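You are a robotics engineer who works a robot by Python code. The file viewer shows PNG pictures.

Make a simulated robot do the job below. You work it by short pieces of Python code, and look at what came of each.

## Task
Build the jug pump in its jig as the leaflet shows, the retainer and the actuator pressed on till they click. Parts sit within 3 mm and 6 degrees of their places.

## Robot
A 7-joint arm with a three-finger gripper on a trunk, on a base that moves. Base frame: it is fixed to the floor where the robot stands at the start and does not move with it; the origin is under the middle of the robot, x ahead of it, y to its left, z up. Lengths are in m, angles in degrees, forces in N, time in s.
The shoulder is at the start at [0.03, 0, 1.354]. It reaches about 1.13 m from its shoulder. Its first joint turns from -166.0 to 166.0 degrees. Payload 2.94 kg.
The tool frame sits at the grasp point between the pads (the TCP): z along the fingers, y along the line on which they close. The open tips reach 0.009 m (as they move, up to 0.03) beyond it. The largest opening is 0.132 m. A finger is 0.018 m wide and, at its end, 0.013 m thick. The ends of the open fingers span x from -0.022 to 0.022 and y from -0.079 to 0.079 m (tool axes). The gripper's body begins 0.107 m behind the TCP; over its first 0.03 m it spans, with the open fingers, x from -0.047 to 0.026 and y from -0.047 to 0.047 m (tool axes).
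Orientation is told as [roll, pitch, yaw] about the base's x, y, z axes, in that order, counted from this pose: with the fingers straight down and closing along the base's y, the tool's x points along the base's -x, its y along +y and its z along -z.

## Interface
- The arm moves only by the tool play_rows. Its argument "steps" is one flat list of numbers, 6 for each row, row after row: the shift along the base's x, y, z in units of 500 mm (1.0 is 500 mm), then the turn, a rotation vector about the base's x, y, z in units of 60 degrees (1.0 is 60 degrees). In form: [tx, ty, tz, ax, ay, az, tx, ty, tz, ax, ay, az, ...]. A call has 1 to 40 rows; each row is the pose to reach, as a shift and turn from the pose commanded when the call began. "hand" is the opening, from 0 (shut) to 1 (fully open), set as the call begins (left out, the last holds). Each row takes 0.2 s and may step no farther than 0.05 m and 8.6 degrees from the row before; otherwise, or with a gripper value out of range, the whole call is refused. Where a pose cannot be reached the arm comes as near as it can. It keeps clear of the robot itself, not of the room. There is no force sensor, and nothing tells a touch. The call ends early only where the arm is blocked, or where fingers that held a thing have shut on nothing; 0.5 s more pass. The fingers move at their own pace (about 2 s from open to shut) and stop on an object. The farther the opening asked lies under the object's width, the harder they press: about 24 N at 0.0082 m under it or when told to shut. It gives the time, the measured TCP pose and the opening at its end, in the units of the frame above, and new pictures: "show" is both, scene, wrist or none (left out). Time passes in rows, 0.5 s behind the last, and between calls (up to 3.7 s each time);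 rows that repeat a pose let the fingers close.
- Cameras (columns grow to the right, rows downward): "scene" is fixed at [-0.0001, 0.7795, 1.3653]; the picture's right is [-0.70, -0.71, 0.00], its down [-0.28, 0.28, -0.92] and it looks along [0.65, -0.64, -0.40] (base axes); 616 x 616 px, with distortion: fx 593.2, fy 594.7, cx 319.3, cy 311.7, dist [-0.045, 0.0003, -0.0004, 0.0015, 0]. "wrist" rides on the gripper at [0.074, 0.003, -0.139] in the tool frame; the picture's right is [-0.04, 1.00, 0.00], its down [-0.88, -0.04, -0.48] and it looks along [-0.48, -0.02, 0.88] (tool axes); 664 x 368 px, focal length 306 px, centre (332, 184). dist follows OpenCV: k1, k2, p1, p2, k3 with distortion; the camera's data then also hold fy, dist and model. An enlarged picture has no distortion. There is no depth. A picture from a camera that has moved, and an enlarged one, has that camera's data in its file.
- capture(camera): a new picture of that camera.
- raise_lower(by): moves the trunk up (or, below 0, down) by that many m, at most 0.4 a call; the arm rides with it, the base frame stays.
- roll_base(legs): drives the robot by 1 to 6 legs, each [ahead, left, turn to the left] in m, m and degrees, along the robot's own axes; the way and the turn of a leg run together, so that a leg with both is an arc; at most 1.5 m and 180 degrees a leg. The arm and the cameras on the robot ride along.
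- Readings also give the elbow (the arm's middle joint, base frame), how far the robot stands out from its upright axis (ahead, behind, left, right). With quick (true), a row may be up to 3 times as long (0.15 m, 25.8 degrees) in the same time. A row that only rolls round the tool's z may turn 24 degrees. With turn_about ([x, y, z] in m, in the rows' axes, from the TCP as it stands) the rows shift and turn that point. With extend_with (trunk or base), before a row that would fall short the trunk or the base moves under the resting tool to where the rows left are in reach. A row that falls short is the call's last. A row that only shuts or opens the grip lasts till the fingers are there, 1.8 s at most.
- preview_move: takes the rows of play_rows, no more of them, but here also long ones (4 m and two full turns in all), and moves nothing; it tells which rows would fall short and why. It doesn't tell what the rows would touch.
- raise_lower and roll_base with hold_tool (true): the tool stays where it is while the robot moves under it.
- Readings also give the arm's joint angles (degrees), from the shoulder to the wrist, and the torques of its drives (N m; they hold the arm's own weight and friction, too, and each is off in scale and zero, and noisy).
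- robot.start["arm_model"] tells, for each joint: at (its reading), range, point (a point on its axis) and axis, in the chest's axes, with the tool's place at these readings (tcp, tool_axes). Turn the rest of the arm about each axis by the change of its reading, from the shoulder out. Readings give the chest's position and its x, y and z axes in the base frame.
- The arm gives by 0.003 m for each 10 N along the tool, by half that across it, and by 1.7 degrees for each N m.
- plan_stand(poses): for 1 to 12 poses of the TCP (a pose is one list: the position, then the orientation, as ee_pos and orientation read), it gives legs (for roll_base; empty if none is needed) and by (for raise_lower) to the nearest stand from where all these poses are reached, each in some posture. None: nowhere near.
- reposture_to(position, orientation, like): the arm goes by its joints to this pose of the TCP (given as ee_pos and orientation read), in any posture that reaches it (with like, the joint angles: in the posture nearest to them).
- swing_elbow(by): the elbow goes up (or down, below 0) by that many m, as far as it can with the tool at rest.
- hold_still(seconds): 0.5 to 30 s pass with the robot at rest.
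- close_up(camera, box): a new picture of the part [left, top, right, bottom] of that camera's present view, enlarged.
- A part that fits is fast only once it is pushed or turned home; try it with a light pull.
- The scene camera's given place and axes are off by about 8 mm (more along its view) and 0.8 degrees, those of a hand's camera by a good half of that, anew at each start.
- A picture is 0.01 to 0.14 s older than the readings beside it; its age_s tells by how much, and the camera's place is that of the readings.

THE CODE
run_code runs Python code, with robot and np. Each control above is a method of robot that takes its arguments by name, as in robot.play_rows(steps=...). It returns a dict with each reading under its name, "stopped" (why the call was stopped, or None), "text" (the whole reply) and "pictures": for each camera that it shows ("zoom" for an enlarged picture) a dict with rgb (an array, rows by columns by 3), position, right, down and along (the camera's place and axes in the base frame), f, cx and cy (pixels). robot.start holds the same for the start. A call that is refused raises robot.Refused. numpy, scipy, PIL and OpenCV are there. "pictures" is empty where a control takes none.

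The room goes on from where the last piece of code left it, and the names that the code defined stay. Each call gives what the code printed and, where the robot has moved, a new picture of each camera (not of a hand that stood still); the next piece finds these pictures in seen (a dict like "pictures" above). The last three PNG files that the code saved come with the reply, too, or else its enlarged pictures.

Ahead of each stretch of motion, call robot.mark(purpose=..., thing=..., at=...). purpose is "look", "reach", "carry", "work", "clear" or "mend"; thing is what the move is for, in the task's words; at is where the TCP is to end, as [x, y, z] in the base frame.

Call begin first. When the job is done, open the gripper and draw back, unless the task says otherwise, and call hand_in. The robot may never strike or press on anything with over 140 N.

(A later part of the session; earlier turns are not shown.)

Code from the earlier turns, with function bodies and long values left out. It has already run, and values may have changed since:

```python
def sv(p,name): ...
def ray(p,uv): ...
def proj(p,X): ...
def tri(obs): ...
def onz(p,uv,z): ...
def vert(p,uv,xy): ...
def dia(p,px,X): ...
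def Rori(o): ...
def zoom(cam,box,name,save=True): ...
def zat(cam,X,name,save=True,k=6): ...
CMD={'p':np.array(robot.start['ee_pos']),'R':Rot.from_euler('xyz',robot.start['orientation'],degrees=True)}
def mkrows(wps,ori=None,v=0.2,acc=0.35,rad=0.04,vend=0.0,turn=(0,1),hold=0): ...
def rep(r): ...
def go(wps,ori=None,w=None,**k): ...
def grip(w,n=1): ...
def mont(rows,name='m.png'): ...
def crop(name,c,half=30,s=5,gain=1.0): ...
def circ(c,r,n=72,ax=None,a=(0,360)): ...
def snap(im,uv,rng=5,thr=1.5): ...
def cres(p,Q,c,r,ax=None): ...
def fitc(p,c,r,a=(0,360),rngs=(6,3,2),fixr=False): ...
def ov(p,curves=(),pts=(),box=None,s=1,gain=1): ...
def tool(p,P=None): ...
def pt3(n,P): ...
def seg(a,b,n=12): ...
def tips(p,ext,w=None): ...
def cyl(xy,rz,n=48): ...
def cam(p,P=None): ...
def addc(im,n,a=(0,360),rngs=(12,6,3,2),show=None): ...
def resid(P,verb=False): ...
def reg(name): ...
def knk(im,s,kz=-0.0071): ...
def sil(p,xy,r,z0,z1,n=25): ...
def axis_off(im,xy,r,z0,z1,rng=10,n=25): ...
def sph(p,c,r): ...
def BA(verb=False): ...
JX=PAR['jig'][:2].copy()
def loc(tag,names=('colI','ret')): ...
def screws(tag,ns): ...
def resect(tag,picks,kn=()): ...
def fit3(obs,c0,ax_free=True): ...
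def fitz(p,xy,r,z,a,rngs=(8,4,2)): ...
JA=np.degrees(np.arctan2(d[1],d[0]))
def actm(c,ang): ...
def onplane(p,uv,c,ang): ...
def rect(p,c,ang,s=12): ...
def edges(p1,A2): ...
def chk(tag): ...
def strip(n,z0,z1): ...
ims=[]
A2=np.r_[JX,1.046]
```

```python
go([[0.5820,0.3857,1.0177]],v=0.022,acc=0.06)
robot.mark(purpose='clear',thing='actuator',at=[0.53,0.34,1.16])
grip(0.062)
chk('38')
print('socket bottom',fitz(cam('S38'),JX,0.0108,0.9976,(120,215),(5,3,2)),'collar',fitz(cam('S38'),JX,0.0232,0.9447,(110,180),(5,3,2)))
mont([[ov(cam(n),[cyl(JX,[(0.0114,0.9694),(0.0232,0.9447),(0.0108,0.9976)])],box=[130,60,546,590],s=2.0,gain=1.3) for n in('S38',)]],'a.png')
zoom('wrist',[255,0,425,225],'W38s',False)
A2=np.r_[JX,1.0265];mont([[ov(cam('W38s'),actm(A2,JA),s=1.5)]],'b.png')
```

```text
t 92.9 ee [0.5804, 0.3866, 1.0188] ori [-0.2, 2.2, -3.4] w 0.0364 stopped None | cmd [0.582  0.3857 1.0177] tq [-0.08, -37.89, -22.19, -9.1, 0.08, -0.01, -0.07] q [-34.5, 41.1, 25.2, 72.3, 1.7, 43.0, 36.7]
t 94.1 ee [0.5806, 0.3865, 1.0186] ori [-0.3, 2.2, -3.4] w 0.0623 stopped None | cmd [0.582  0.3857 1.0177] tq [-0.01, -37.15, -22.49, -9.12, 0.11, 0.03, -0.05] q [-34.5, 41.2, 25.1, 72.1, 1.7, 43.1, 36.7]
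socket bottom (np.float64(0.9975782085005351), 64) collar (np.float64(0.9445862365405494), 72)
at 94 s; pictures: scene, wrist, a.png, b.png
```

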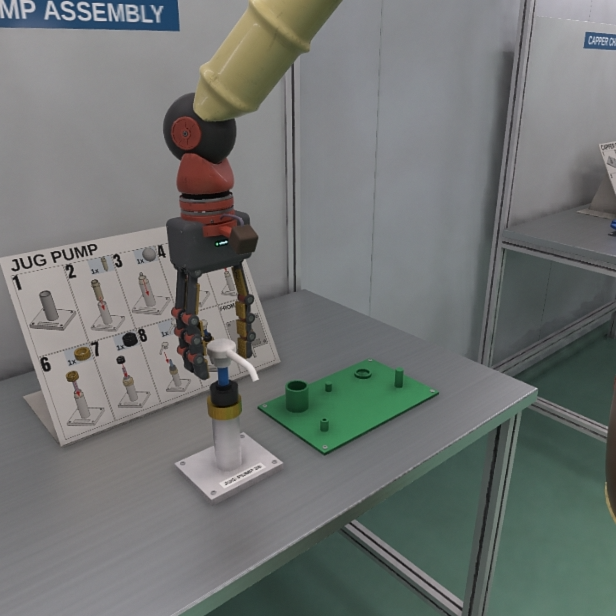

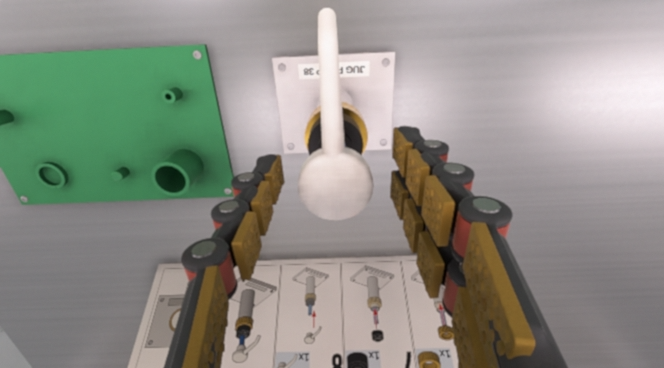

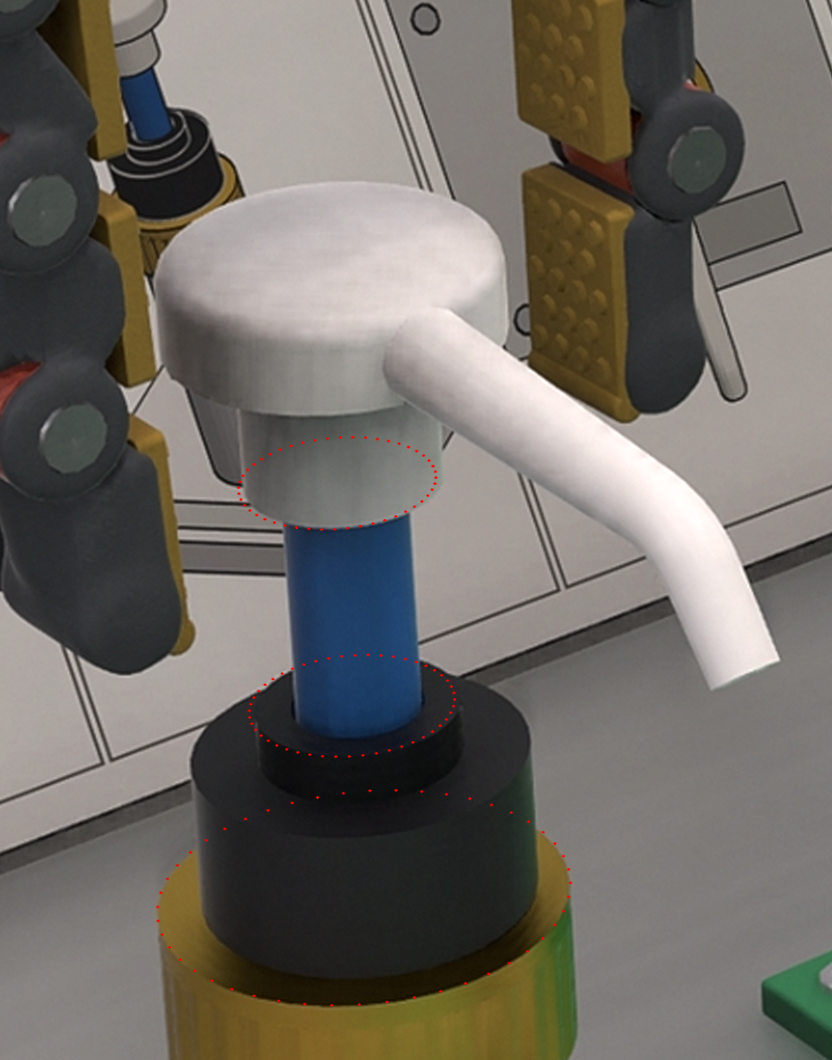

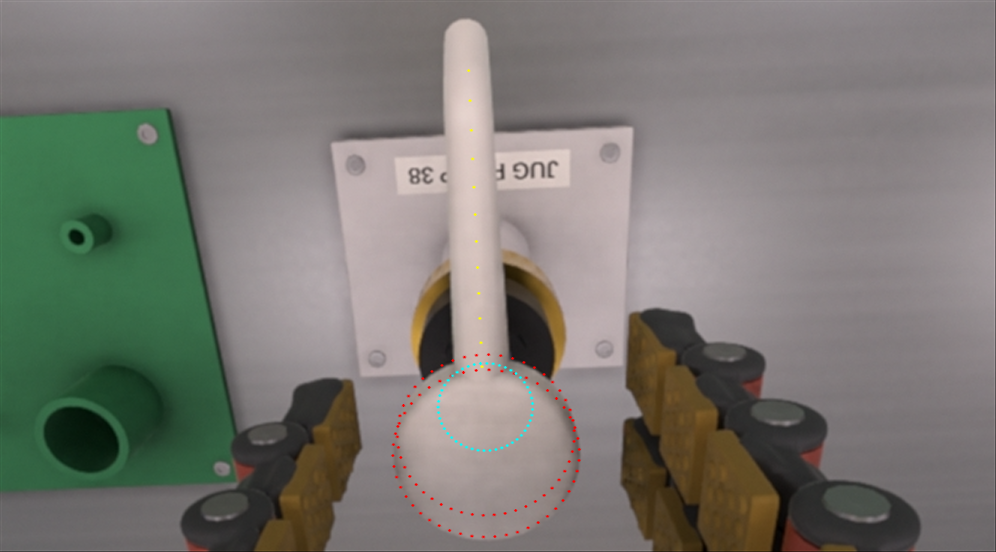

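```python
x,y=CMD['p'][:2]
go([[x+0.002,y,1.11],[0.53,0.34,1.16]],w=0.132,rad=0.04,v=0.16,acc=0.22)
zoom('scene',[150,330,330,510],'Sfin');zat('scene',np.r_[JX,0.99],'S39',False)
print('socket bottom',fitz(cam('S39'),JX,0.0108,0.9976,(120,215),(5,3,2)),'collar',fitz(cam('S39'),JX,0.0232,0.9447,(110,180),(5,3,2)))
axis_off('S39',JX,0.0069,0.974,0.992,rng=7)
mont([[ov(cam('S39'),actm(np.r_[JX,1.0265],JA),box=[130,60,546,590],s=1.6,gain=1.1)]],'a.png')
```

```text
t 96.6 ee [0.5281, 0.3408, 1.1611] ori [-0.3, 2.2, -3.4] w 0.132 stopped None | cmd [0.53 0.34 1.16] tq [0.33, -30.48, -21.49, -10.53, 0.09, 0.04, -0.07] q [-33.8, 21.9, 25.0, 86.1, 1.4, 48.6, 36.2]
socket bottom (np.float64(0.9975725327202372), 64) collar (np.float64(0.9445810022419162), 72)
S39 dir [0.56 0.83] offset mm at z0,z1 [-0.77 -0.77] radius [6.95 6.91]
at 97 s; pictures: scene, wrist, Sfin.png, a.png
```

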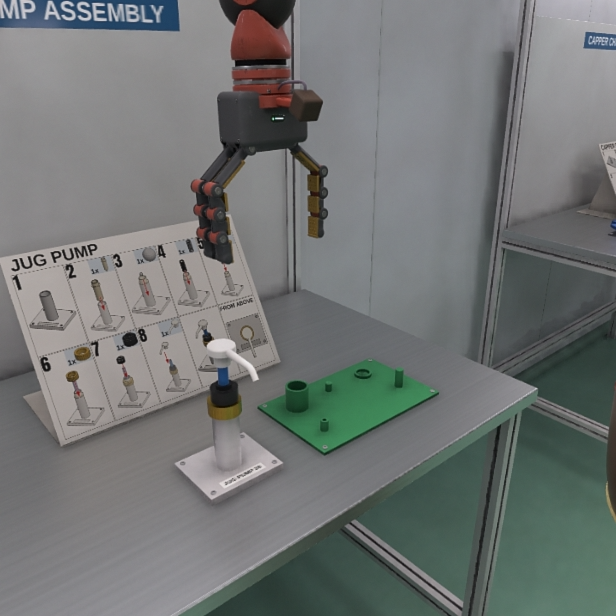

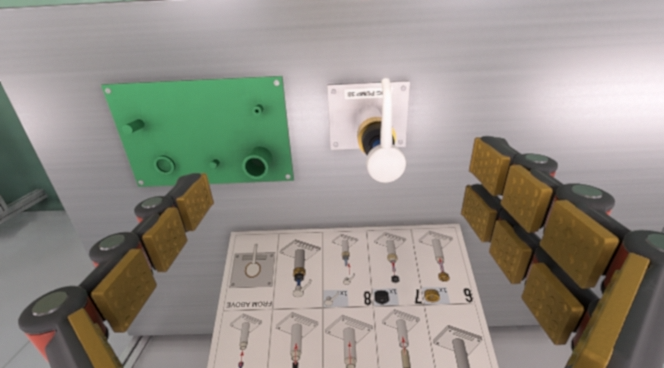

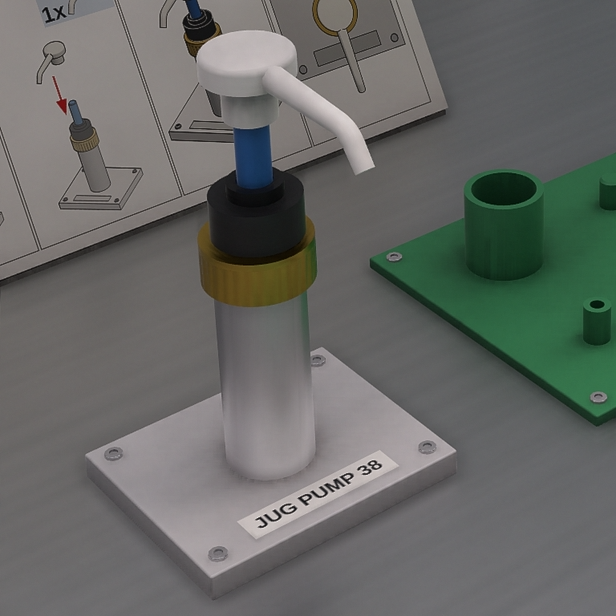

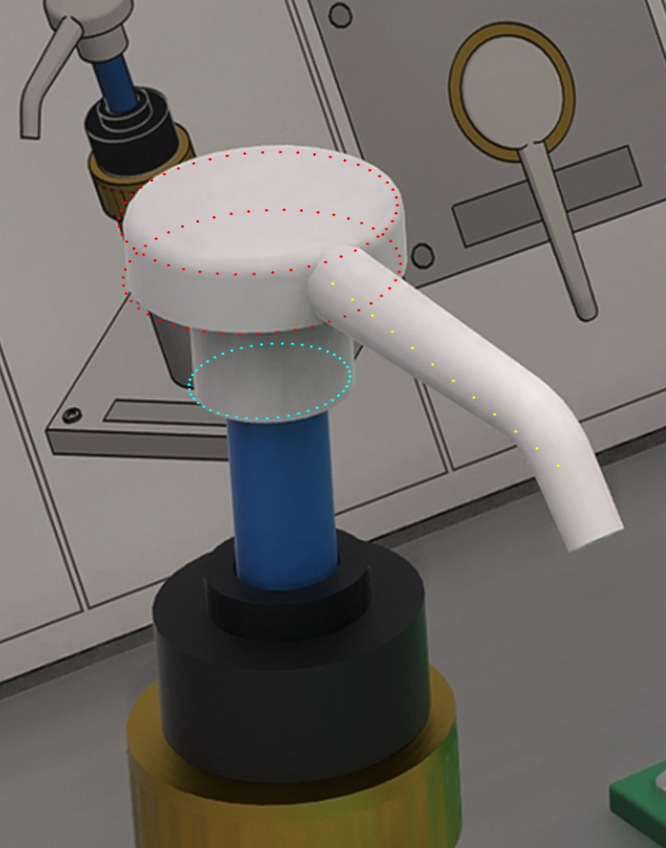

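Request:
hand_in()

```text
Handed in.
```

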